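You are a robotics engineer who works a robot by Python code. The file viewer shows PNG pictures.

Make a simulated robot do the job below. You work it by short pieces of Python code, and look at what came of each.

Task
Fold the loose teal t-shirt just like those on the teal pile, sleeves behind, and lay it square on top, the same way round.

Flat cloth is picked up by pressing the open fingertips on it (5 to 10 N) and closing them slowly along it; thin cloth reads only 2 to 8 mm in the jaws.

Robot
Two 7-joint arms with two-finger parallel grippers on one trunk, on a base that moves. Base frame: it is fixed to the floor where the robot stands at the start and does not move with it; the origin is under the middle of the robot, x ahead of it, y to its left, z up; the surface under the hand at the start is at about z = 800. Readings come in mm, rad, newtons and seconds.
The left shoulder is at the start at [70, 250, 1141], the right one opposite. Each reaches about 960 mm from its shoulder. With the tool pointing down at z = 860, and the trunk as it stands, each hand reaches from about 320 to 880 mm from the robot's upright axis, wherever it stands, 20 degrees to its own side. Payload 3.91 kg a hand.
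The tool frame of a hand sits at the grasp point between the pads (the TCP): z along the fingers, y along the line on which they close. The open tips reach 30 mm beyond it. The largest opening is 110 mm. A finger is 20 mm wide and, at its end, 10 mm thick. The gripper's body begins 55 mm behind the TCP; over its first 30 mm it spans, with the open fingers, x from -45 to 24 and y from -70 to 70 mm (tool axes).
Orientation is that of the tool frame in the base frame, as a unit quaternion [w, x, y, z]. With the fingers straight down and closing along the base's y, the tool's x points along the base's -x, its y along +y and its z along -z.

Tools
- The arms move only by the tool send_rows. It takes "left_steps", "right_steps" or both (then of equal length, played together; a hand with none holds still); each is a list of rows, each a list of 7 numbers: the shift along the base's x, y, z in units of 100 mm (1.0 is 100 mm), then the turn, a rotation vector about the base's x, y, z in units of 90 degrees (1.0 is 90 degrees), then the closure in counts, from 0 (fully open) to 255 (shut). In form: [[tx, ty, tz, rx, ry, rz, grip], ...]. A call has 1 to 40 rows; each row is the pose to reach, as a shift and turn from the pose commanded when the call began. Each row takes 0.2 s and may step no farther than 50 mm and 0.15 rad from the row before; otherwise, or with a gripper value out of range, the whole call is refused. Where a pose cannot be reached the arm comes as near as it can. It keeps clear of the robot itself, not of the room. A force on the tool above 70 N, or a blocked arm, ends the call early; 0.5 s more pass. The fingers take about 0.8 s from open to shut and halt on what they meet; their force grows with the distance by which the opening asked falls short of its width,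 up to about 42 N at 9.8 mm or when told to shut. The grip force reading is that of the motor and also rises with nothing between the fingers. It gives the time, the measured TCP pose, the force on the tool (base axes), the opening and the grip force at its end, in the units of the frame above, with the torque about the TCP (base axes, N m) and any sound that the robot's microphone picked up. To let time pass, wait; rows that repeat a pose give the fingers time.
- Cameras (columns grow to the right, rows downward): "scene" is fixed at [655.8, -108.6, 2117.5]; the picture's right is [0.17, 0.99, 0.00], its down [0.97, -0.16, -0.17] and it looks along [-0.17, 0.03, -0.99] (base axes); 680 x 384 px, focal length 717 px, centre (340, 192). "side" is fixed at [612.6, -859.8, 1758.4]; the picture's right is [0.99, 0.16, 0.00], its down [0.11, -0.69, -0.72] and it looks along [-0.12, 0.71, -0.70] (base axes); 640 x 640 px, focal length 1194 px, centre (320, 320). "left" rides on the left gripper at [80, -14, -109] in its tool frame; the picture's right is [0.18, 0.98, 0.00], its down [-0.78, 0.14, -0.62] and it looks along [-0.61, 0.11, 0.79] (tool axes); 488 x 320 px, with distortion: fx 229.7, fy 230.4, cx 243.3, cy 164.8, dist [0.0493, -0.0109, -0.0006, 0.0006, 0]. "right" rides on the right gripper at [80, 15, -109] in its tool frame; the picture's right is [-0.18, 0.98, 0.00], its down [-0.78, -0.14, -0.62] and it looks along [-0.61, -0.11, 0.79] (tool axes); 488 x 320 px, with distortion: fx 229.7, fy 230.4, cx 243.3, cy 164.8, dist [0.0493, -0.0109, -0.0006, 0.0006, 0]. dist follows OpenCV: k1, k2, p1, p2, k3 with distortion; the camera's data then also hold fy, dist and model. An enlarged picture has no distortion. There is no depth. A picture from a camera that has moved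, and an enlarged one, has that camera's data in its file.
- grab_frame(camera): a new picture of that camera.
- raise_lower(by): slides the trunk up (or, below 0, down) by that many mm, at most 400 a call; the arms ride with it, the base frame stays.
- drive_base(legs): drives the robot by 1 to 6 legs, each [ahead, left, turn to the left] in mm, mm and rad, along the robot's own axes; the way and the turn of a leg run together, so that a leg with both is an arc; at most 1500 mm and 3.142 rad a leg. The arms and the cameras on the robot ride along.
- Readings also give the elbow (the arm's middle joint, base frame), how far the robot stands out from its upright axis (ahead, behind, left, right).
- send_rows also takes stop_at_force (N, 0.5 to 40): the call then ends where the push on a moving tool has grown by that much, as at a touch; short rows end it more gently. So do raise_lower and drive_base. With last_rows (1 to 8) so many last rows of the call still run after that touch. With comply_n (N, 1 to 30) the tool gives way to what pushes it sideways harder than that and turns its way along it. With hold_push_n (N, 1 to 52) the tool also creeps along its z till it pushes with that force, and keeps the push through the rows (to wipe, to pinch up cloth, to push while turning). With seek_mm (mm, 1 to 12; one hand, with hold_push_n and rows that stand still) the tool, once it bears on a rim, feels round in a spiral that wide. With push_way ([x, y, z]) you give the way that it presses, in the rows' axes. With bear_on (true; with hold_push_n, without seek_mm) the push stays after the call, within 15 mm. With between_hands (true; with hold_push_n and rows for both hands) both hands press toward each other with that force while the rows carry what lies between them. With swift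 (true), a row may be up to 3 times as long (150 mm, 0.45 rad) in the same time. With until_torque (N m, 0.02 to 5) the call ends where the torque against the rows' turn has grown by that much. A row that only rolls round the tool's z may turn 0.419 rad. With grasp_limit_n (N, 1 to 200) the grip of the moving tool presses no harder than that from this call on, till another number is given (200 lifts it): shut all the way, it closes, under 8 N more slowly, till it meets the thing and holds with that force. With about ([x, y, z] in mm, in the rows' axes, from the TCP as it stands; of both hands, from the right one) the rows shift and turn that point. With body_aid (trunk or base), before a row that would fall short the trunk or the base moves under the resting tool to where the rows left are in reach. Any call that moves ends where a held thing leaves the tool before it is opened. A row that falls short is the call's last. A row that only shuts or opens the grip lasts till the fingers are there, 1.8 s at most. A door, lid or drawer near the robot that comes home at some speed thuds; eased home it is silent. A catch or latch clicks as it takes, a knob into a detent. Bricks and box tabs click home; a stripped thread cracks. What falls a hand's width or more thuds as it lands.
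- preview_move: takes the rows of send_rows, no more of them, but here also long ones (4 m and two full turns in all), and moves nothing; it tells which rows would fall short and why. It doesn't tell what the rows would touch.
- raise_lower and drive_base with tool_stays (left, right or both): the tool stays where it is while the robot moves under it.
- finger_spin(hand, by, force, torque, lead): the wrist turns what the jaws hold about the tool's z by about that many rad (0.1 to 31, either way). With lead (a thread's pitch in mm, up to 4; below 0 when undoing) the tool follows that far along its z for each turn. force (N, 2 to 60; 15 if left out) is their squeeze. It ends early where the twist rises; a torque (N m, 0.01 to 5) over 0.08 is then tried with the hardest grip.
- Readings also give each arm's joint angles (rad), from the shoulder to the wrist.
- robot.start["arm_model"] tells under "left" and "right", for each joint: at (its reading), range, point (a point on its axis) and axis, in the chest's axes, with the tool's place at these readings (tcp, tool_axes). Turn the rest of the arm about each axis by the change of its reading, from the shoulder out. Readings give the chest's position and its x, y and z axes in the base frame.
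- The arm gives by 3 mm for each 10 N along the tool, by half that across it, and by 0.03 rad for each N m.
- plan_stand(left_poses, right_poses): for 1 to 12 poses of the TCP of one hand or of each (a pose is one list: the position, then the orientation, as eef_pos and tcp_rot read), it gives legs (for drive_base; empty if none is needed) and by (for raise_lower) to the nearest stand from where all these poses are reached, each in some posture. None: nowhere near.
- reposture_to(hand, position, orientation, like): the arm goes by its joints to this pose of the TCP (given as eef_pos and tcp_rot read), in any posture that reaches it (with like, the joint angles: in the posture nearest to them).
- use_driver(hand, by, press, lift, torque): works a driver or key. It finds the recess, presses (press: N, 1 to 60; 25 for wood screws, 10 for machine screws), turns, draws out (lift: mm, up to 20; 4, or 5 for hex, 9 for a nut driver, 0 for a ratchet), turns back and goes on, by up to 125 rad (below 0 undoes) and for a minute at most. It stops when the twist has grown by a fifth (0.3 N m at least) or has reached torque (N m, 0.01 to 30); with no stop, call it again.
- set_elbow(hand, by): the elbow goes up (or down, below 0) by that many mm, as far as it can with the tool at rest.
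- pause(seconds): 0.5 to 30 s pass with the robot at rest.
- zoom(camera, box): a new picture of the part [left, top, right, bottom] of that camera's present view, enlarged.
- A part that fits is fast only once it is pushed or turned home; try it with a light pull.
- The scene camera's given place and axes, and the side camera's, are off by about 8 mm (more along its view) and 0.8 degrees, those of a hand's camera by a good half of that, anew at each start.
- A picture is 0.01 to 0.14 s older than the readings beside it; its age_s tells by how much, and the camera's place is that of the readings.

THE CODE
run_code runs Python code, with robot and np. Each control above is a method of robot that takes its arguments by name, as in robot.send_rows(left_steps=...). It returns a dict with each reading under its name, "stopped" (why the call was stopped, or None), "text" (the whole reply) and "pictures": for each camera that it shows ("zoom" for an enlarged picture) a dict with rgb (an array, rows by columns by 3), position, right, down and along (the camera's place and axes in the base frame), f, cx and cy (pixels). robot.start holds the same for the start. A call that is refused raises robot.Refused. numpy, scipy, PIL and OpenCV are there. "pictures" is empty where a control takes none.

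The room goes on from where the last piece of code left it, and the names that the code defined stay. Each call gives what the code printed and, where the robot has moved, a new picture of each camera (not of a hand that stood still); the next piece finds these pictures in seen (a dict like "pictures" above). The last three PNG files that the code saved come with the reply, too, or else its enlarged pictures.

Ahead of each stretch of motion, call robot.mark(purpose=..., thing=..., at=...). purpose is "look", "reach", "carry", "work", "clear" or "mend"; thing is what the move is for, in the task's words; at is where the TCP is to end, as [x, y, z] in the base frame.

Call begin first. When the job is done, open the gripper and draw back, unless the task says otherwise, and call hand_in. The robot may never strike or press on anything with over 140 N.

Request:
begin()

```text
The code runs in /workdir/runs/start0.
t: 0.0
left_eef_pos: [671.8, 228.1, 1132.5]
left_tcp_rot: [-0.003, -0.003, 1.0, -0.002]
left_force: [0.0, 0.0, 0.0]
left_ft_torque: [0.0, 0.0, 0.0]
left_gripper_width: 109.9
left_grip_force: 0.1
left_joint angles: [1.955, 0.609, -1.712, 1.351, 1.866, -1.717, 0.747]
left_elbow: [385.8, 462.0, 1266.1]
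right_eef_pos: [546.4, -330.2, 1129.3]
right_tcp_rot: [0.002, -0.001, 1.0, 0.002]
right_force: [0.0, 0.0, 0.0]
right_ft_torque: [0.0, 0.0, 0.0]
right_gripper_width: 109.9
right_grip_force: 0.0
right_joint angles: [2.159, 0.995, -1.862, 1.801, 1.92, -1.696, 0.782]
right_elbow: [268.1, -574.9, 1265.9]
trunk travel left (down, up): [-576.0, 364.0]
robot x, y, heading: [0.5, 0.4, -0.002]
stands out: [730.0, 290.0, 540.0, 660.0]
chest position: [4.7, -0.7, 1140.6]
chest axes: [[1.0, 0.0, -0.004], [0.0, 1.0, 0.0005], [0.004, -0.0005, 1.0]]
at 0 s; pictures: scene, right, left, side
```

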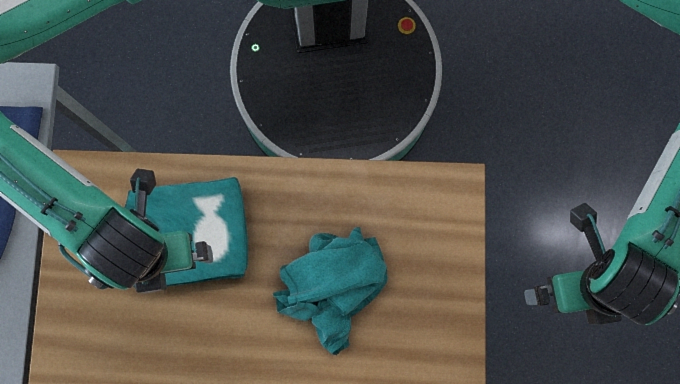

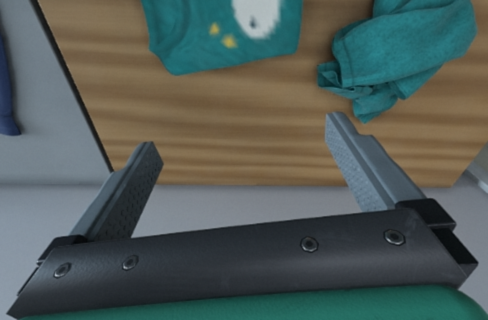

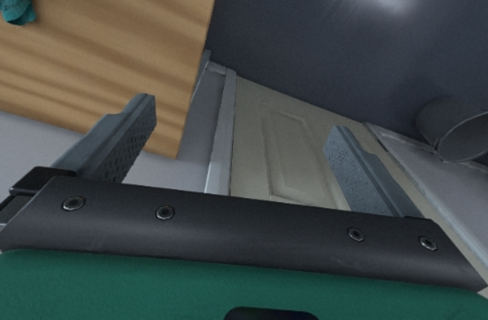

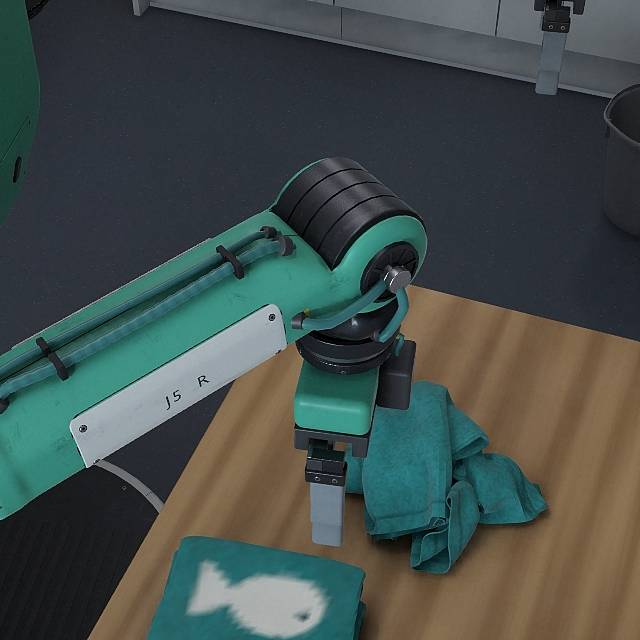

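```python
print(robot.start.keys())
for k,v in robot.start['pictures'].items():
    print(k,{a:(b if a!='rgb' else b.shape) for a,b in v.items()})
print(robot.start['arm_model'])
a=robot.zoom(camera='scene',box=[100,150,280,310])
b=robot.zoom(camera='scene',box=[250,210,410,370])
c=robot.zoom(camera='side',box=[330,360,570,600])
```

```text
dict_keys(['stopped', 'text', 't', 'left_eef_pos', 'left_tcp_rot', 'left_force', 'left_ft_torque', 'left_gripper_width', 'left_grip_force', 'left_joint angles', 'left_elbow', 'right_eef_pos', 'right_tcp_rot', 'right_force', 'right_ft_torque', 'right_gripper_width', 'right_grip_force', 'right_joint angles', 'right_elbow', 'trunk travel left (down, up)', 'robot x, y, heading', 'stands out', 'chest position', 'chest axes', 'pictures', 'arm_model'])
scene {'position': array([ 655.8, -108.6, 2117.5]), 'right': array([0.1659, 0.9861, 0.    ]), 'down': array([ 0.9718, -0.1635, -0.1699]), 'along': array([-0.1676,  0.0282, -0.9855]), 'f': 716.6, 'cx': 340.0, 'cy': 192.0, 'age_s': 0.11, 'rgb': (384, 680, 3)}
right {'position': array([ 465.5, -315.9, 1237.5]), 'right': array([0.1776, 0.9841, 0.0027]), 'down': array([ 0.7729, -0.1412,  0.6187]), 'along': array([ 0.6092, -0.1078, -0.7857]), 'f': 229.7, 'cx': 243.3, 'cy': 164.8, 'fy': 230.4, 'dist': array([ 0.0493, -0.0109, -0.0006,  0.0006,  0.    ]), 'model': 'radial', 'age_s': 0.044, 'rgb': (320, 488, 3)}
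left {'position': array([ 591.7,  213.5, 1241.9]), 'right': array([-0.1817,  0.9833, -0.0036]), 'down': array([0.7787, 0.1462, 0.6101]), 'along': array([ 0.6004,  0.108 , -0.7924]), 'f': 229.7, 'cx': 243.3, 'cy': 164.8, 'fy': 230.4, 'dist': array([ 0.0493, -0.0109, -0.0006,  0.0006,  0.    ]), 'model': 'radial', 'age_s': 0.041, 'rgb': (320, 488, 3)}
side {'position': array([ 612.6, -859.8, 1758.4]), 'right': array([0.9866, 0.163 , 0.    ]), 'down': array([ 0.1135, -0.687 , -0.7177]), 'along': array([-0.117 ,  0.7081, -0.6964]), 'f': 1194.3, 'cx': 320.0, 'cy': 320.0, 'age_s': 0.09, 'rgb': (640, 640, 3)}
{'left': {'at': [1.95494, 0.6086, -1.71217, 1.35141, 1.86541, -1.71688, 0.74735], 'range': [[-1.15192, 2.96706], [-0.40143, 2.56563], [-2.56563, 2.56563], [0.03491, 2.51327], [-2.86234, 2.86234], [-2.00713, 2.00713], [-3.00197, 3.00197]], 'point': [[65.4, 175.0, 0.5], [65.4, 250.6, 0.5], [156.5, 319.2, 37.7], [380.7, 463.0, 126.2], [479.3, 398.6, 149.7], [662.6, 230.4, 187.3], [662.7, 230.2, 132.3]], 'axis': [[0.0, -1.0, 0.0005], [-0.3784, 0.0005, 0.9256], [-0.7594, -0.5718, -0.3102], [0.3001, 0.1151, -0.9469], [-0.7286, 0.6684, -0.1497], [-0.6763, -0.7366, 0.0028], [-0.0012, 0.0049, 1.0]], 'slides': [False, False, False, False, False, False, False], 'tcp': [662.8, 229.5, -2.7], 'tool_axes': [[-1.0, -0.0047, -0.0012], [-0.0046, 1.0, -0.0049], [0.0012, -0.0049, -1.0]]}, 'right': {'at': [2.15915, 0.99449, -1.86209, 1.80101, 1.91916, -1.69629, 0.78138], 'range': [[-1.15192, 2.96706], [-0.40143, 2.56563], [-2.56563, 2.56563], [0.03491, 2.51327], [-2.86234, 2.86234], [-2.00713, 2.00713], [-3.00197, 3.00197]], 'point': [[65.4, -173.8, 0.7], [65.4, -249.4, 0.7], [119.6, -350.0, 37.3], [262.7, -574.4, 126.8], [358.4, -505.5, 149.6], [535.0, -329.5, 183.6], [535.6, -329.4, 128.6]],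 'axis': [[0.0, -1.0, 0.0005], [0.5584, -0.0004, -0.8296], [0.452, -0.8384, 0.3046], [-0.3351, 0.1569, 0.929], [0.7018, 0.6995, 0.1349], [0.7053, -0.7089, 0.0067], [0.0117, 0.0023, -0.9999]], 'slides': [False, False, False, False, False, False, False], 'tcp': [537.2, -329.0, -6.4], 'tool_axes': [[-0.9999, -0.0016, -0.0117], [-0.0016, 1.0, 0.0023], [0.0117, 0.0023, -0.9999]]}}
at 0 s; pictures: 002_zoom.png, 003_zoom.png, 004_zoom.png
```

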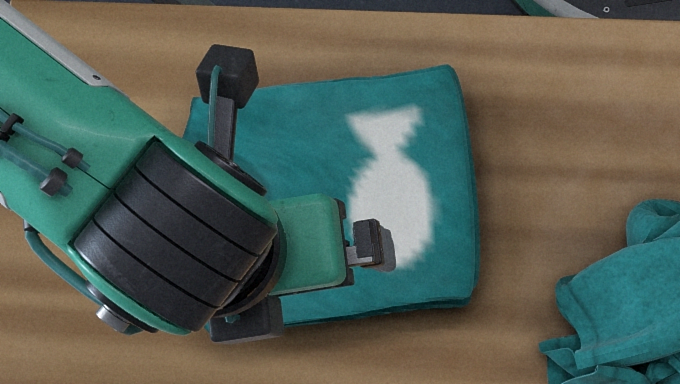

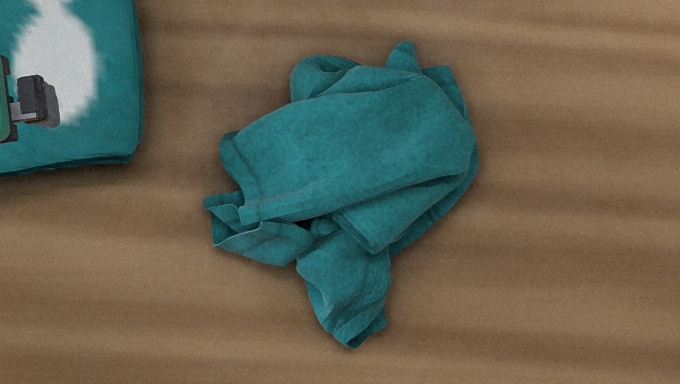

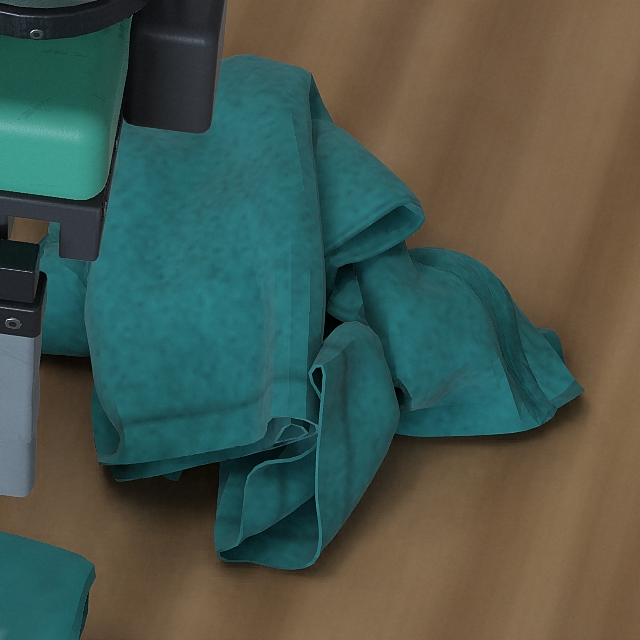

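```python
import numpy as np, cv2
from PIL import Image
from scipy.spatial.transform import Rotation as R
np.set_printoptions(precision=1,suppress=True,linewidth=150)
def ray(p,u,v):
    if 'dist' in p and p.get('dist') is not None and np.any(np.array(p['dist'])!=0):
        K=np.array([[p['f'],0,p['cx']],[0,p.get('fy',p['f']),p['cy']],[0,0,1]])
        x,y=cv2.undistortPoints(np.array([[[u,v]]],float),K,np.array(p['dist'],float))[0,0]
    else:
        x=(u-p['cx'])/p['f']; y=(v-p['cy'])/p.get('fy',p['f'])
    d=np.array(p['along'])+x*np.array(p['right'])+y*np.array(p['down'])
    return np.array(p['position'],float),d/np.linalg.norm(d)
def onz(p,u,v,z=800):
    o,d=ray(p,u,v); return o+d*(z-o[2])/d[2]
def proj(p,P):
    P=np.atleast_2d(np.array(P,float))-np.array(p['position'])
    z=P@np.array(p['along']); x=P@np.array(p['right'])/z; y=P@np.array(p['down'])/z
    if 'dist' in p and p.get('dist') is not None:
        k1,k2,p1,p2,k3=p['dist']; r2=x*x+y*y; s=1+k1*r2+k2*r2**2+k3*r2**3
        x,y=x*s+2*p1*x*y+p2*(r2+2*x*x), y*s+p1*(r2+2*y*y)+2*p2*x*y
    return np.stack([p['cx']+p['f']*x,p['cy']+p.get('fy',p['f'])*y],-1)
def tri(*obs):
    A=np.zeros((3,3));b=np.zeros(3);rs=[]
    for p,u,v in obs:
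        o,d=ray(p,u,v);M=np.eye(3)-np.outer(d,d);A+=M;b+=M@o;rs.append((o,M))
    X=np.linalg.solve(A,b)
    return X,[round(float(np.linalg.norm(M@(X-o))),1) for o,M in rs]
S=robot.start['pictures']
for uv in [(55,150),(485,163),(485,383),(30,383)]: print('table',onz(S['scene'],*uv))
for uv in [(237,177),(246,277),(128,188),(165,285)]: print('pile',onz(S['scene'],*uv,z=830))
for uv in [(410,287),(640,340),(90,638)]: print('table side',onz(S['side'],*uv))
for uv in [(113,183),(462,180),(30,5)]: print('table right',onz(S['right'],*uv))
for uv in [(176,159),(214,2)]: print('table left',onz(S['left'],*uv))
d=robot.zoom(camera='right',box=[125,0,325,130])
e=robot.zoom(camera='side',box=[130,500,390,640])
f=robot.zoom(camera='right',box=[290,0,488,130])
print({k:v for k,v in d['pictures']['zoom'].items() if k!='rgb'})
```

```text
table [ 263.4 -587.2  800. ]
table [422.4 206.9 800. ]
table [815.6 126.8 800. ]
table [ 680.9 -673.5  800. ]
pile [ 378.1 -253.   830. ]
pile [ 560.9 -262.9  830. ]
pile [ 365.4 -452.   830. ]
pile [ 551.  -407.4  830. ]
table side [547.7 187.6 800. ]
table side [814.5 141.7 800. ]
table side [ 313.7 -326.6  800. ]
table right [ 803.1 -712.4  800. ]
table right [949.3 147.7 800. ]
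table right [ 442.9 -640.8  800. ]
table left [939.  113.4 800. ]
table left [622.7 171.3 800. ]
{'position': array([ 465.5, -315.9, 1237.5]), 'right': array([0.2, 1. , 0. ]), 'down': array([ 0.8, -0.1,  0.6]), 'along': array([ 0.6, -0.1, -0.8]), 'f': 566.3, 'cx': 288.1, 'cy': 396.3, 'age_s': 0.044}
at 0 s; pictures: 005_zoom.png, 006_zoom.png, 007_zoom.png
```

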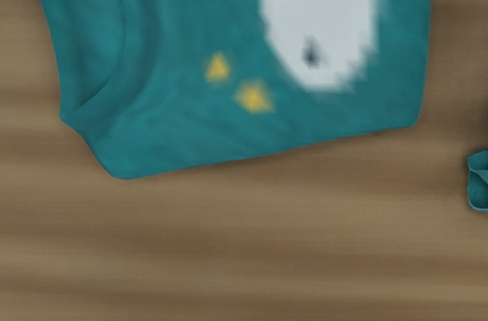

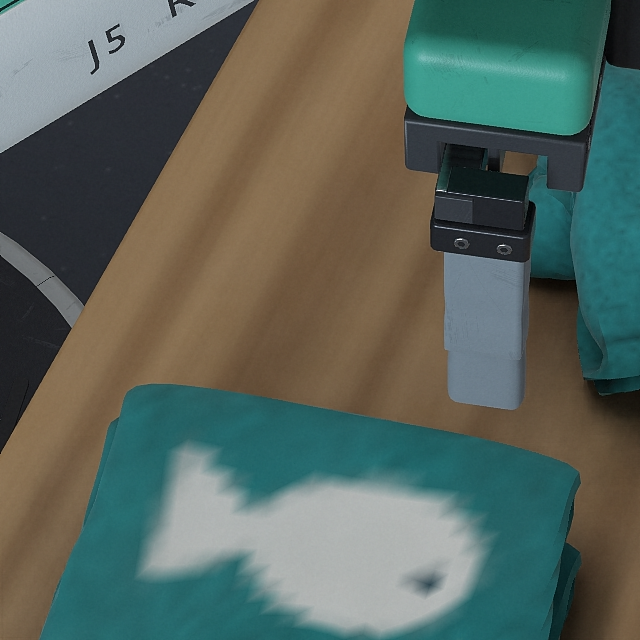

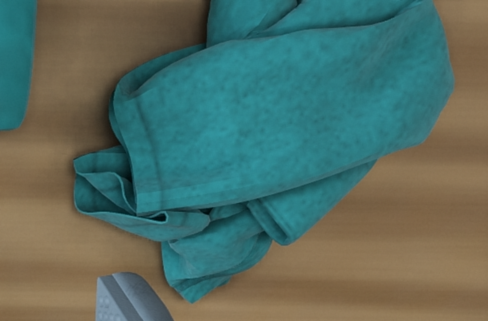

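```python
a=robot.zoom(camera='scene',box=[268,265,368,360])
b=robot.zoom(camera='scene',box=[290,220,400,300])
c=robot.zoom(camera='side',box=[385,465,495,580])
```

```text
at 0 s; pictures: 008_zoom.png, 009_zoom.png, 010_zoom.png
```

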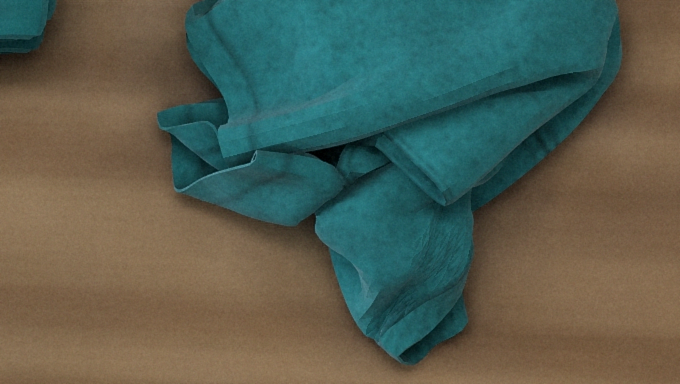

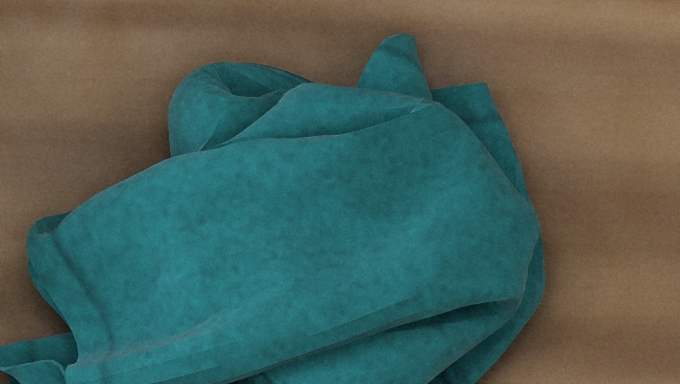

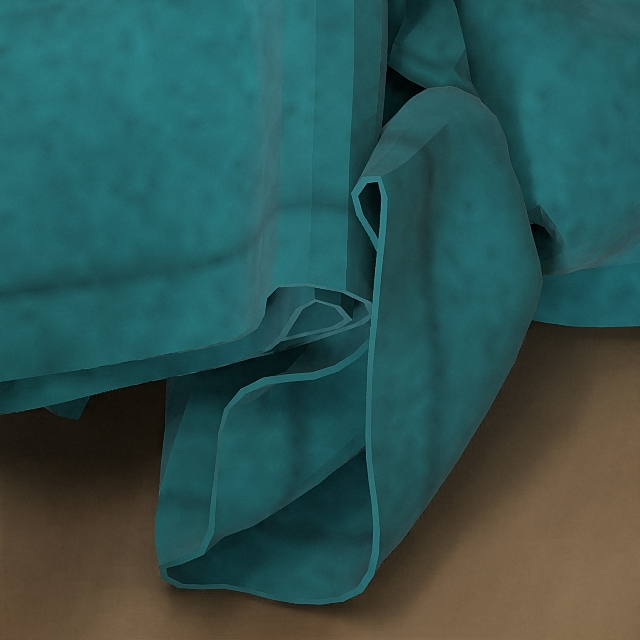

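```python
a2=robot.zoom(camera='side',box=[440,430,555,545])
b2=robot.zoom(camera='side',box=[390,370,500,480])
c2=robot.zoom(camera='side',box=[335,450,445,560])
```

```text
at 0 s; pictures: 011_zoom.png, 012_zoom.png, 013_zoom.png
```

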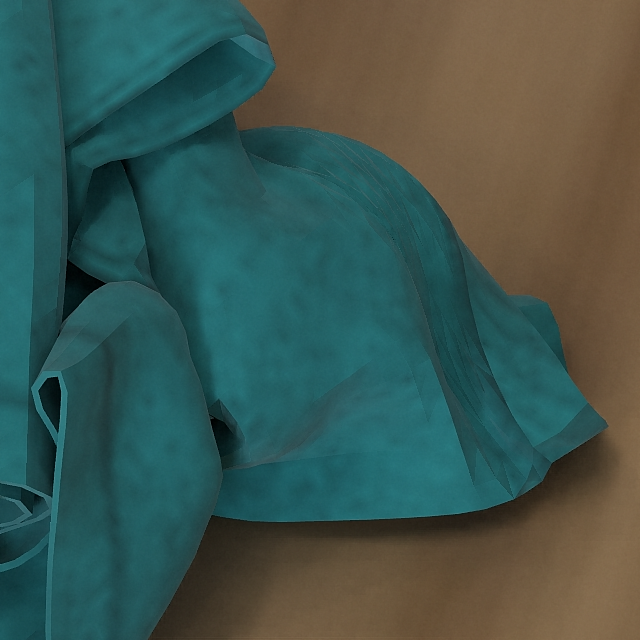

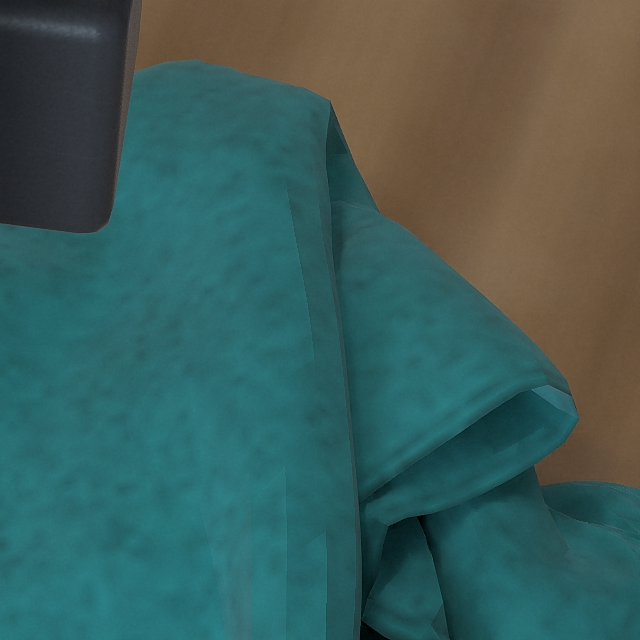

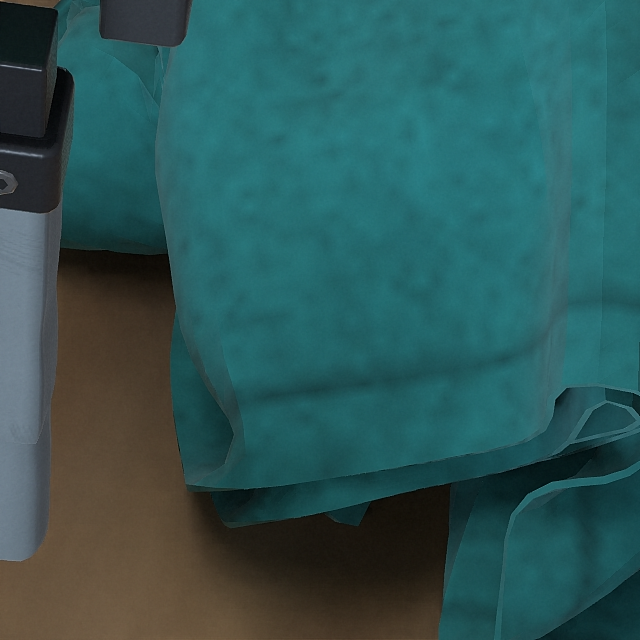

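```python
st=robot.start
def Rq(q): return R.from_quat([q[1],q[2],q[3],q[0]])
def toolpt(st,h,p): return np.array(st[h+'_eef_pos'])+Rq(st[h+'_tcp_rot']).apply(p)
def draw(p,pts,name,col=(255,0,0),r=3):
    im=np.ascontiguousarray(p['rgb']).copy()
    for u,v in proj(p,pts):
        cv2.circle(im,(int(round(u)),int(round(v))),r,col,1)
    Image.fromarray(im).save(name)
tips=lambda st,h:[toolpt(st,h,[x,y,30]) for x in(-10,10) for y in(-65,-55,55,65)]
z1=robot.zoom(camera='side',box=[275,460,382,567])['pictures']['zoom']
z2=robot.zoom(camera='side',box=[495,0,602,107])['pictures']['zoom']
z3=robot.zoom(camera='scene',box=[505,265,618,329])['pictures']['zoom']
draw(z1,tips(st,'right'),'a.png');draw(z2,tips(st,'left'),'b.png');draw(z3,tips(st,'left'),'c.png')
print(proj(z1,tips(st,'right')),proj(z2,tips(st,'left')),proj(z3,tips(st,'left')))
```

```text
[[ 453.9  488.9]
 [ 466.6  415.7]
 [ 593.1 -311.4]
 [ 603.5 -371.2]
 [ 276.5  465.4]
 [ 290.7  392.6]
 [ 432.3 -330.5]
 [ 444.  -390. ]] [[385.9 548.3]
 [386.8 515.1]
 [395.7 174.5]
 [396.4 145.6]
 [263.2 537. ]
 [264.8 503.9]
 [281.2 164.6]
 [282.6 135.8]] [[177.4 219.6]
 [219.2 212.2]
 [677.3 130.6]
 [718.8 123.3]
 [159.  134.5]
 [200.7 127.1]
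 [657.4  46.1]
 [698.7  38.8]]
at 0 s; pictures: a.png, b.png, c.png
```

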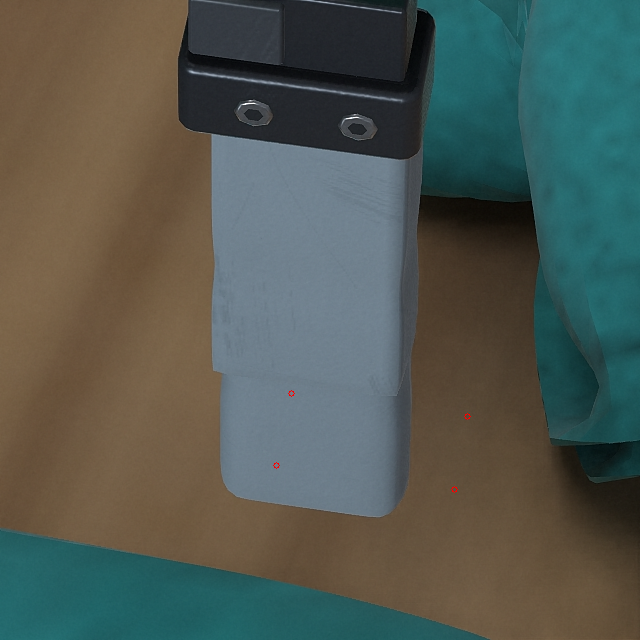

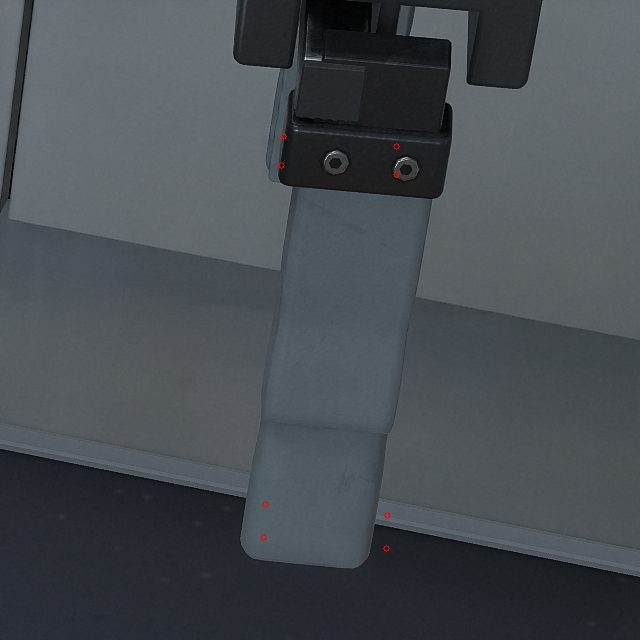

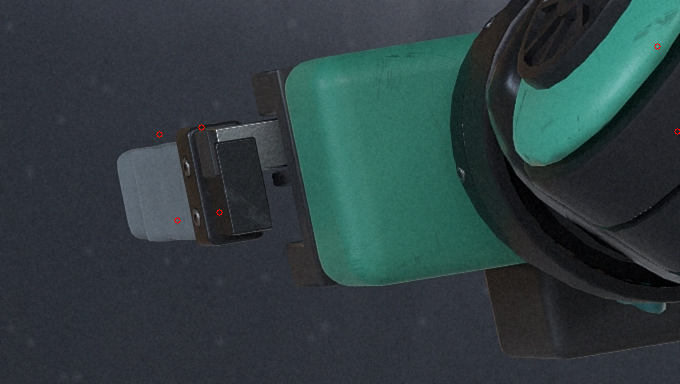

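```python
from scipy.optimize import least_squares
Z=lambda r:r['pictures']['zoom']
COR={k:np.zeros(6) for k in['scene','side','left','right']}
def cor(p,name,c=None):
    c=COR[name] if c is None else c
    M=np.stack([p['right'],p['down'],p['along']],1).astype(float)
    U,_,Vt=np.linalg.svd(M);M=U@Vt
    M2=M@R.from_rotvec(c[3:]).as_matrix()
    q=dict(p);q['position']=np.array(p['position'])+M@c[:3];q['right'],q['down'],q['along']=M2.T
    return q
KN=[] # (name,pic,uv,P,sigma_mm)
FE=[] # ([(name,pic,uv)...], z or None, sigma)
KN.append(('side',z1,(309,509),toolpt(st,'right',[0,-65,30]),3))
KN.append(('side',z2,(305,565),toolpt(st,'left',[0,-65,30]),3))
KN.append(('scene',z3,(124,196),toolpt(st,'left',[0,-65,30]),3))
A8,A10,A11,A7=Z(a),Z(c),Z(a2),Z(f)
for s1,(pp,s2),s3 in [((158,118),(A10,(162,572)),(75,160)),((177,190),(A10,(372,585)),(77,208)),((256,152),(A10,(370,180)),(166,212)),((412,364),(A11,(607,426)),(190,303)),((222,156),(A10,(372,305)),(137,214)),((446,205),(A11,(274,62)),(283,245))]:
    FE.append(([('scene',A8,s1),('side',pp,s2),('right',A7,s3)],None,1.5))
FE.append(([('side',Z(e),(425,581)),('right',Z(d),(311,53))],None,1.5))
def perp(p,uv,X):
    o,dd=ray(p,*uv);w=X-o;return w-dd*(w@dd)
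def BA(verbose=True):
    names=list(COR)
    X0=[tri(*[(cor(p,n),*uv) for n,p,uv in ob])[0] if len(ob)>1 else onz(cor(ob[0][1],ob[0][0]),*ob[0][2],z) for ob,z,s in FE]
    def res(x):
        C={n:x[6*i:6*i+6]*np.array([1,1,1,.001,.001,.001]) for i,n in enumerate(names)}
        r=[]
        for n in names:
            k=1 if n in('scene','side') else .55
            r+=list(C[n][:3]/(np.array([5,5,9])*k))+list(C[n][3:]/(0.009*k))
        for n,p,uv,P,s in KN: r+=list(perp(cor(p,n,C[n]),uv,P)/s)
        for j,(ob,z,s) in enumerate(FE):
            X=x[24+3*j:27+3*j]
            for n,p,uv in ob: r+=list(perp(cor(p,n,C[n]),uv,X)/s)
            if z is not None: r.append((X[2]-z)/1.5)
        return np.array(r)
    x0=np.concatenate([COR[n]*np.array([1,1,1,1000,1000,1000]) for n in names]+X0)
    o=least_squares(res,x0,loss='soft_l1')
    for i,n in enumerate(names):
        COR[n]=o.x[6*i:6*i+6]*np.array([1,1,1,.001,.001,.001])
        if verbose: print(n,o.x[6*i:6*i+6])
    if verbose:
        for n,p,uv,P,s in KN: print('kn',n,perp(cor(p,n),uv,P))
        for ob,z,s in FE:
            if len(ob)>1: print(tri(*[(cor(p,n),*uv) for n,p,uv in ob]))
BA()
```

```text
scene [ 2.2 -1.1 -3.2  0.3  3.9 -4. ]
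side [ 1.  -0.9  1.8  3.5  3.3 -3.3]
left [0. 0. 0. 0. 0. 0.]
right [-0.1 -1.4  3.2  2.3  0.2 -2.8]
kn side [ 2.2 -0.1 -0.3]
kn side [-0.6 -1.  -1.7]
kn scene [-2.   2.9  0.7]
(array([ 598.3, -212.6,  823.1]), [1.1, 1.0, 0.5])
(array([ 632. , -209.6,  822.7]), [0.3, 0.3, 0.4])
(array([ 622.9, -169.4,  878. ]), [0.3, 1.3, 1.0])
(array([ 722.8, -120.1,  823.6]), [1.1, 1.4, 1.5])
(array([ 624.3, -184.6,  867.3]), [2.6, 2.5, 0.9])
(array([657.1, -93.7, 877.7]), [0.5, 0.8, 0.4])
(array([ 511.8, -310.8,  872.5]), [0.4, 0.4])
at 0 s; pictures: none, as the robot has not moved
```

```python
def enh(p,name,g=1.0):
    im=p['rgb'].astype(np.float32)
    gray=im[...,1]*0.6+im[...,2]*0.4
    lo,hi=np.percentile(gray,[1,99.5])
    out=np.clip((im-lo*0.7)/(hi-lo*0.7),0,1)**g*255
    out=cv2.resize(out.astype(np.uint8),None,fx=1.5,fy=1.5,interpolation=cv2.INTER_CUBIC)
    Image.fromarray(out).save(name)
q1=Z(robot.zoom(camera='scene',box=[305,220,405,277]))
q2=Z(robot.zoom(camera='scene',box=[285,298,385,357]))
q3=Z(robot.zoom(camera='right',box=[310,40,420,125]))
enh(q1,'a.png');enh(q2,'b.png');enh(q3,'c.png')
```

```text
at 0 s; pictures: a.png, b.png, c.png
```

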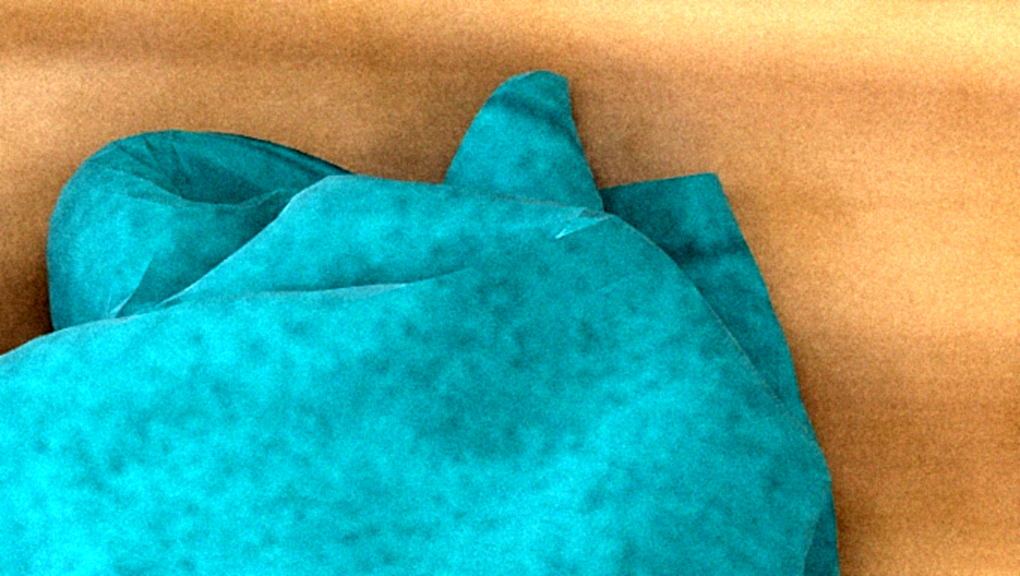

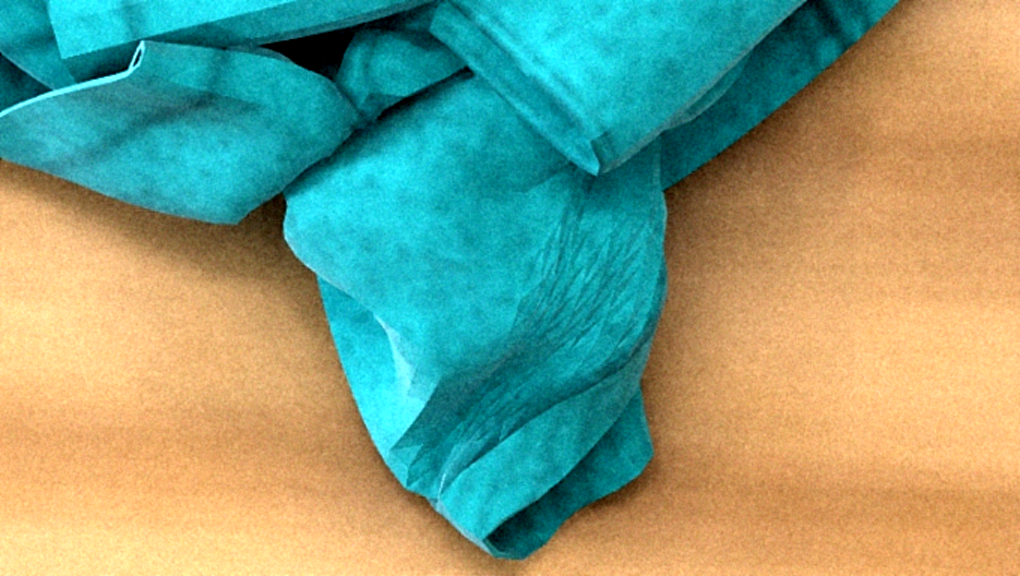

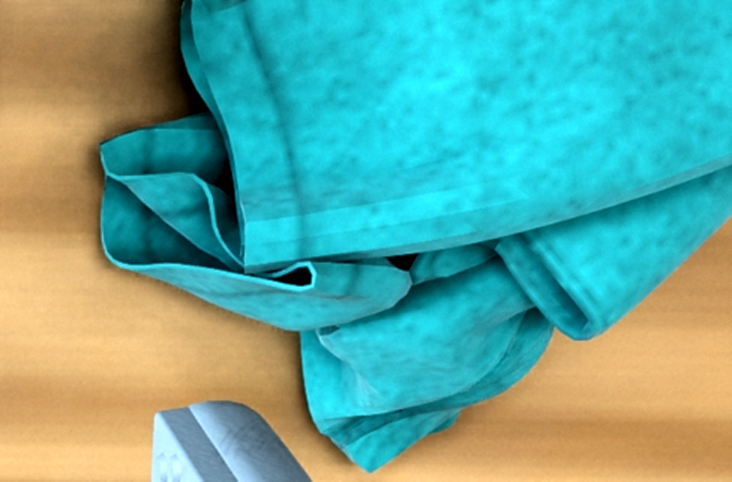

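```python
def enh(p,name,g=0.8,k=1.5):
    im=p['rgb'].astype(np.float32)
    gray=im[...,1]*0.6+im[...,2]*0.4
    hi=np.percentile(gray,99.8)*1.05
    out=np.clip(im/hi,0,1)**g*255
    out=cv2.resize(out.astype(np.uint8),None,fx=k,fy=k,interpolation=cv2.INTER_CUBIC)
    Image.fromarray(out).save(name)
q4=Z(robot.zoom(camera='side',box=[395,505,470,580]))
q5=Z(robot.zoom(camera='side',box=[355,490,455,560]))
enh(q4,'a.png');enh(q5,'b.png')
for uv in [(540/1.5,80/1.5),(710/1.5,180/1.5),(600/1.5,190/1.5)]: print(onz(cor(q1,'scene'),*uv,812))
```

```text
[504.9 -42.1 812. ]
[527.9 -14.7 812. ]
[526.5 -34.7 812. ]
at 0 s; pictures: a.png, b.png
```

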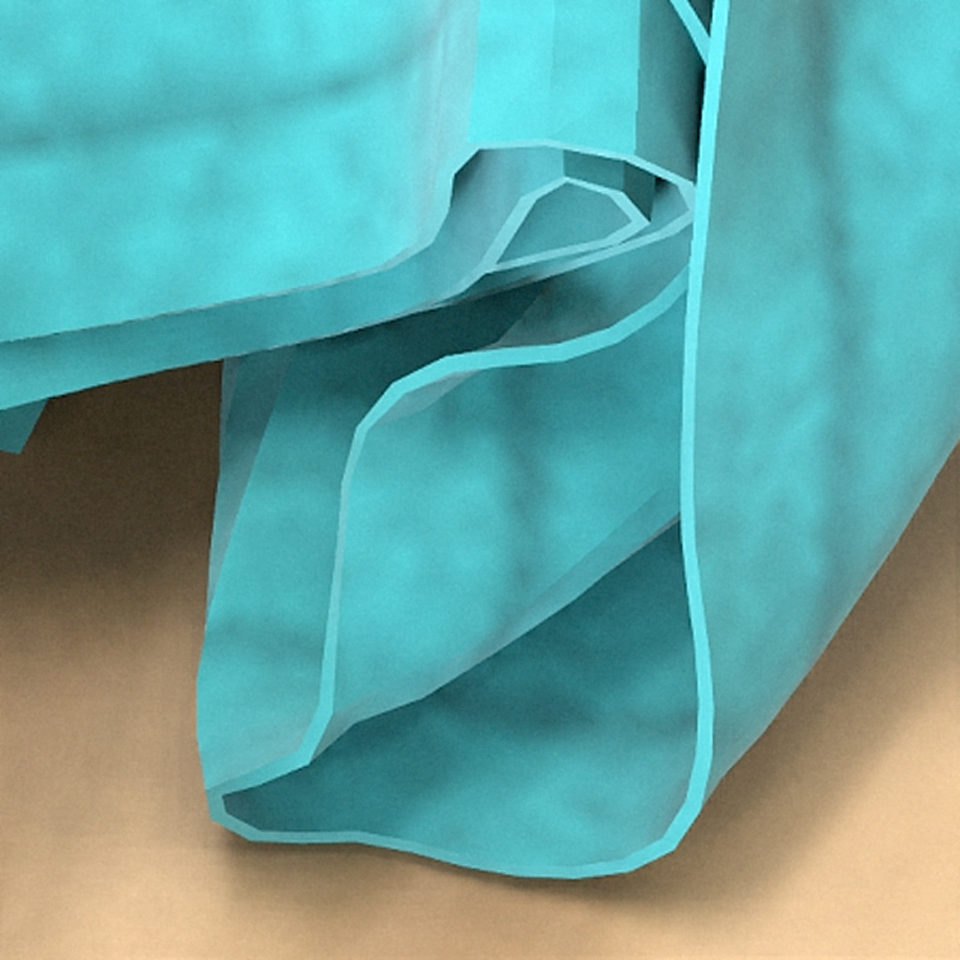

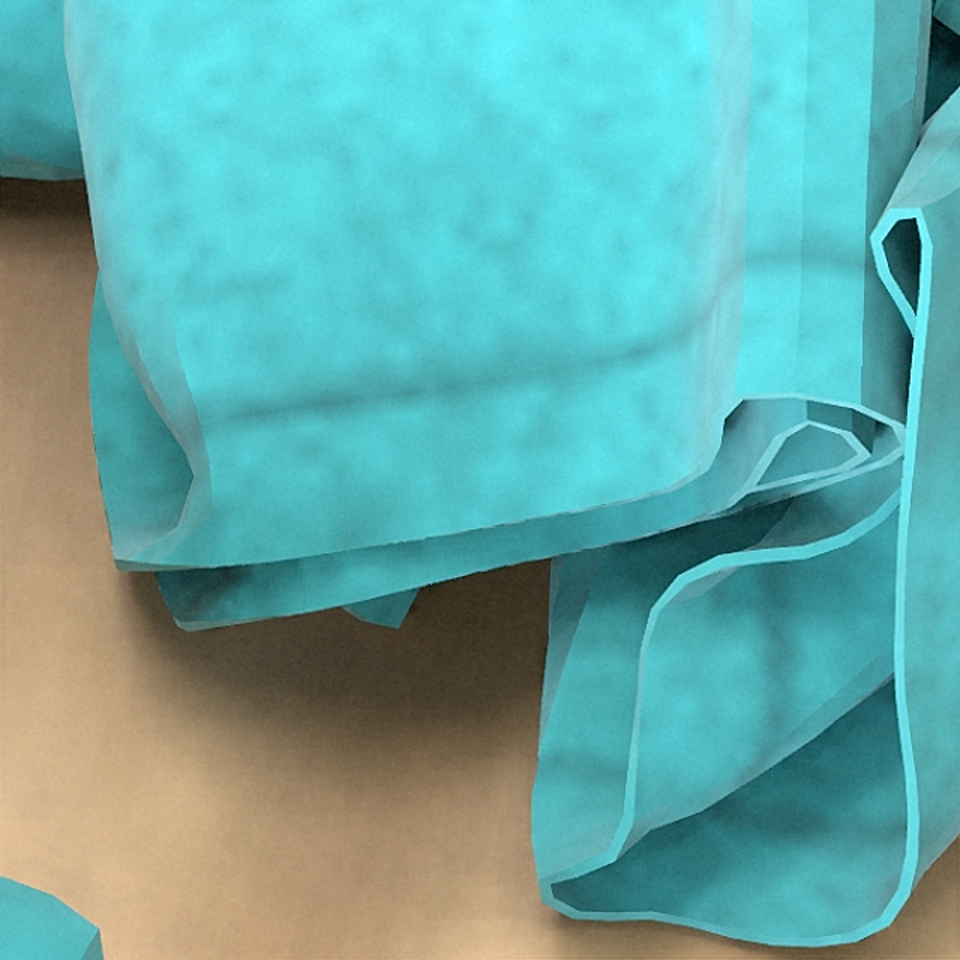

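```python
from scipy.spatial.transform import Slerp
from scipy.interpolate import PchipInterpolator
R0=R.from_matrix(np.diag([-1.,1,-1]))
def ori(yaw=0,tilt=0,roll=0):
    # tilt>0: fingers lean away from the camera side (along the hand's heading); roll about heading
    return R.from_euler('z',yaw,degrees=True)*R.from_euler('x',roll,degrees=True)*R.from_euler('y',-tilt,degrees=True)*R0
def cnt(w): return float(np.clip((110-w)/110*255,0,255))
CMD={h:dict(p=np.array(st[h+'_eef_pos'],float),r=Rq(st[h+'_tcp_rot']),w=110.) for h in('left','right')}
LAST=st
def path(h,wps,N=400):
    c=CMD[h];P=[c['p']];Rs=[c['r']];W=[c['w']]
    for wp in wps:
        p,r,w=(list(wp)+[None,None])[:3]
        P.append(P[-1] if p is None else np.array(p,float));Rs.append(Rs[-1] if r is None else r);W.append(W[-1] if w is None else w)
    return np.array(P),R.concatenate(Rs),np.array(W,float)
def build(L=None,Rr=None,v=200,wv=0.55,hold=0,ease=True,lin=False):
    hs={h:path(h,w) for h,w in(('left',L),('right',Rr)) if w}
    n=len(next(iter(hs.values()))[0])
    seg=np.zeros(n-1)
    for P,Rs,W in hs.values():
        assert len(P)==n
        seg=np.maximum(seg,np.maximum(np.linalg.norm(np.diff(P,axis=0),axis=1)/v,(Rs[1:]*Rs[:-1].inv()).magnitude()/wv))
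    seg=np.maximum(seg,0.05);T=np.r_[0,np.cumsum(seg)]
    m=max(1,int(np.ceil(T[-1]/0.2))+(2 if ease else 0))
    while True:
        k=np.arange(1,m+1)
        wgt=np.minimum(1,np.minimum((k-.3)/2.,(m-k+.7)/2.)) if ease else np.ones(m)
        s=np.clip(np.cumsum(wgt)/wgt.sum()*T[-1],0,T[-1]);out={};ok=True
        for h,(P,Rs,W) in hs.items():
            pp=np.stack([np.interp(s,T,P[:,i]) for i in range(3)],1) if (lin or n==2) else PchipInterpolator(T,P)(s)
            rr=Slerp(T,Rs)(s);ww=np.interp(s,T,W)
            allp=np.vstack([P[0],pp]);allr=R.concatenate([Rs[0]]+[rr[i] for i in range(m)])
            if np.linalg.norm(np.diff(allp,axis=0),axis=1).max()>49 or (allr[1:]*allr[:-1].inv()).magnitude().max()>0.147: ok=False
            rows=[list((pp[i]-P[0])/100)+list((rr[i]*Rs[0].inv()).as_rotvec()/(np.pi/2))+[cnt(ww[i])] for i in range(m)]
            rows+= [rows[-1]]*hold
            out[h]=([[float(x) for x in r] for r in rows],dict(p=P[-1],r=Rs[n-1],w=W[-1]))
        if ok: return out
        m+=1
def show(r):
    for h in('left','right'):
        c=CMD[h]
        print(h,np.array(r[h+'_eef_pos']),'dp',np.array(r[h+'_eef_pos'])-c['p'],'dr %.3f'%(Rq(r[h+'_tcp_rot'])*c['r'].inv()).magnitude(),'F',np.array(r[h+'_force']),'w',r[h+'_gripper_width'],'g',r[h+'_grip_force'],'elb',np.array(r[h+'_elbow']))
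    print('t',r['t'],'stopped',r['stopped'])
def sync(h,r=None):
    r=r or LAST
    CMD[h]['p']=np.array(r[h+'_eef_pos'],float);CMD[h]['r']=Rq(r[h+'_tcp_rot'])
def move(L=None,Rr=None,v=200,wv=0.55,hold=0,ease=True,lin=False,quiet=False,**kw):
    global LAST
    o=build(L,Rr,v,wv,hold,ease,lin)
    r=robot.send_rows(**{h+'_steps':o[h][0] for h in o},**kw);LAST=r
    for h in o:
        CMD[h]=dict(o[h][1])
        if r['stopped'] or kw.get('hold_push_n'): sync(h,r)
    if not quiet: show(r)
    return r
def prev(L=None,Rr=None,v=200,wv=0.55,lin=False):
    o=build(L,Rr,v,wv,0,True,lin)
    r=robot.preview_move(**{h+'_steps':o[h][0] for h in o});print(len(next(iter(o.values()))[0]),'rows:',r['text'])
    return r
print(tri((cor(Z(c2),'side'),190,487),(cor(A7,'right'),112,105)), tri((cor(Z(c2),'side'),190,487),(cor(A8,'scene'),188,35)))
Lw=[((470,-35,960),ori(0,20),60)];Rw=[((610,-240,965),ori(79,15),62)]
prev(Lw,Rw)
```

```text
(array([ 556.9, -202. ,  855.8]), [3.8, 3.8]) (array([ 559.7, -193.3,  839. ]), [6.7, 6.7])
15 rows: every row is in reach
at 0 s; pictures: scene, side
```

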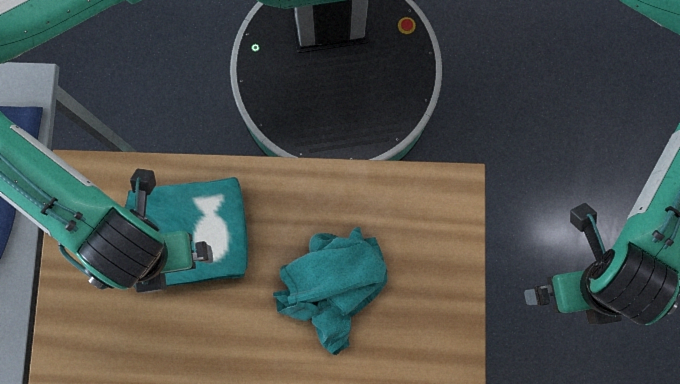

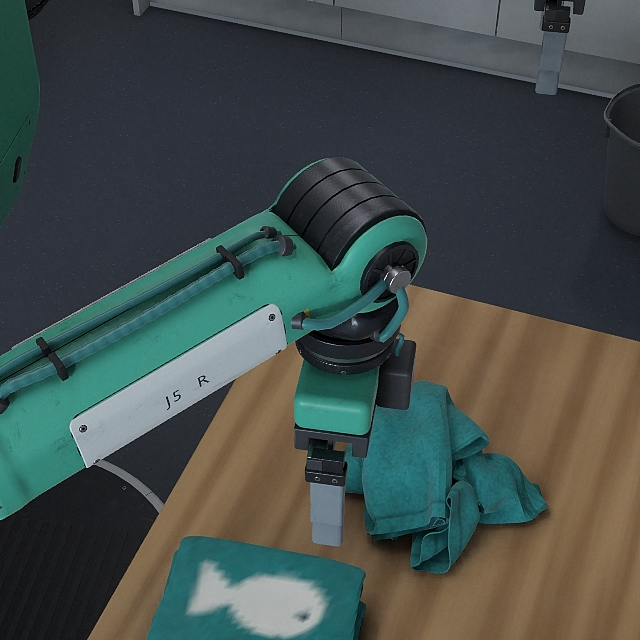

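```python
robot.mark(purpose='reach',thing='sleeve cuffs of the loose teal t-shirt',at=[610,-240,965])
r=move(Lw,Rw)
```

```text
left [469.1 -34.8 961.3] dp [-0.9  0.2  1.3] dr 0.003 F [-0.1  0.   0.3] w 60.9 g 0.1 elb [ 451.1  318.8 1242. ]
right [ 608.9 -239.3  965.6] dp [-1.1  0.7  0.6] dr 0.007 F [0.1 0.  0.2] w 63.7 g 0.1 elb [ 334. -548. 1187.]
t 4.2 stopped None
at 4 s; pictures: scene, right, left, side
```

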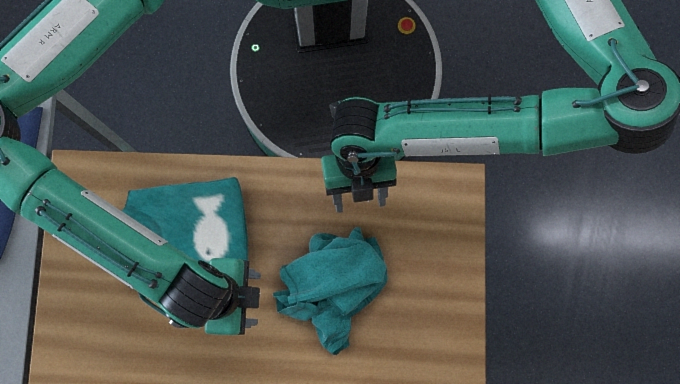

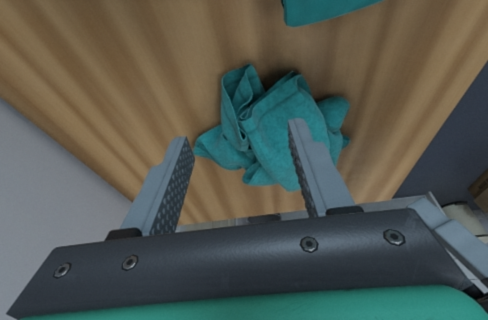

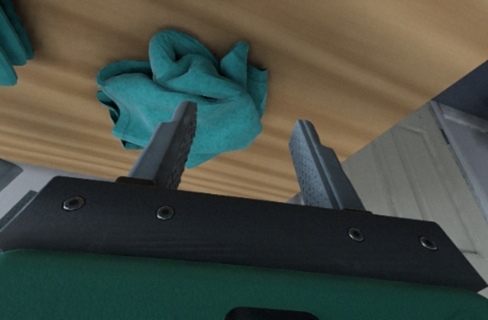

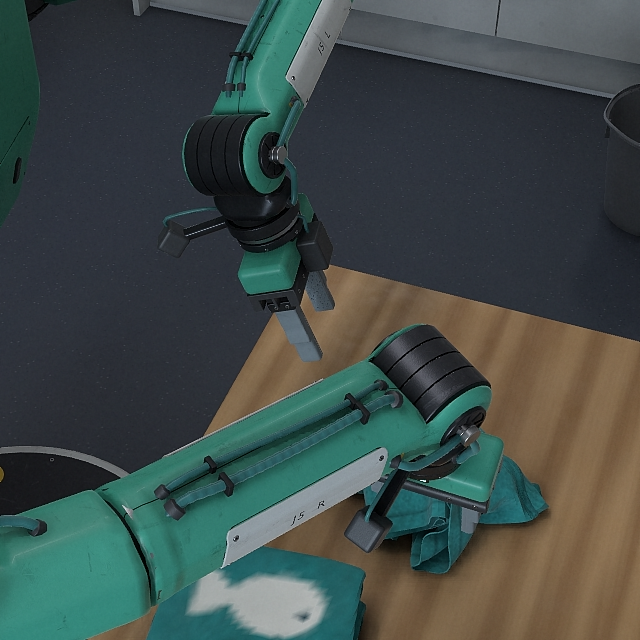

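```python
st1=LAST
l1=Z(robot.zoom(camera='left',box=[130,15,290,125]))
r1=Z(robot.zoom(camera='right',box=[180,55,370,195]))
s1=Z(robot.zoom(camera='side',box=[255,260,365,370]))
enh(l1,'a.png',k=2);enh(r1,'b.png',k=2)
def wtips(st,h):
    w=st[h+'_gripper_width']/2
    return [toolpt(st,h,[x,y,30]) for x in(-10,10) for y in(-w-10,-w,w,w+10)]
draw(cor(s1,'side'),wtips(st1,'left'),'c.png')
print(proj(cor(s1,'side'),wtips(st1,'left')))
```

```text
[[382.8 603.1]
 [392.7 560. ]
 [450.7 308.8]
 [459.8 269.3]
 [270.4 618. ]
 [280.9 575.1]
 [342.6 324.8]
 [352.2 285.4]]
at 4 s; pictures: a.png, b.png, c.png
```

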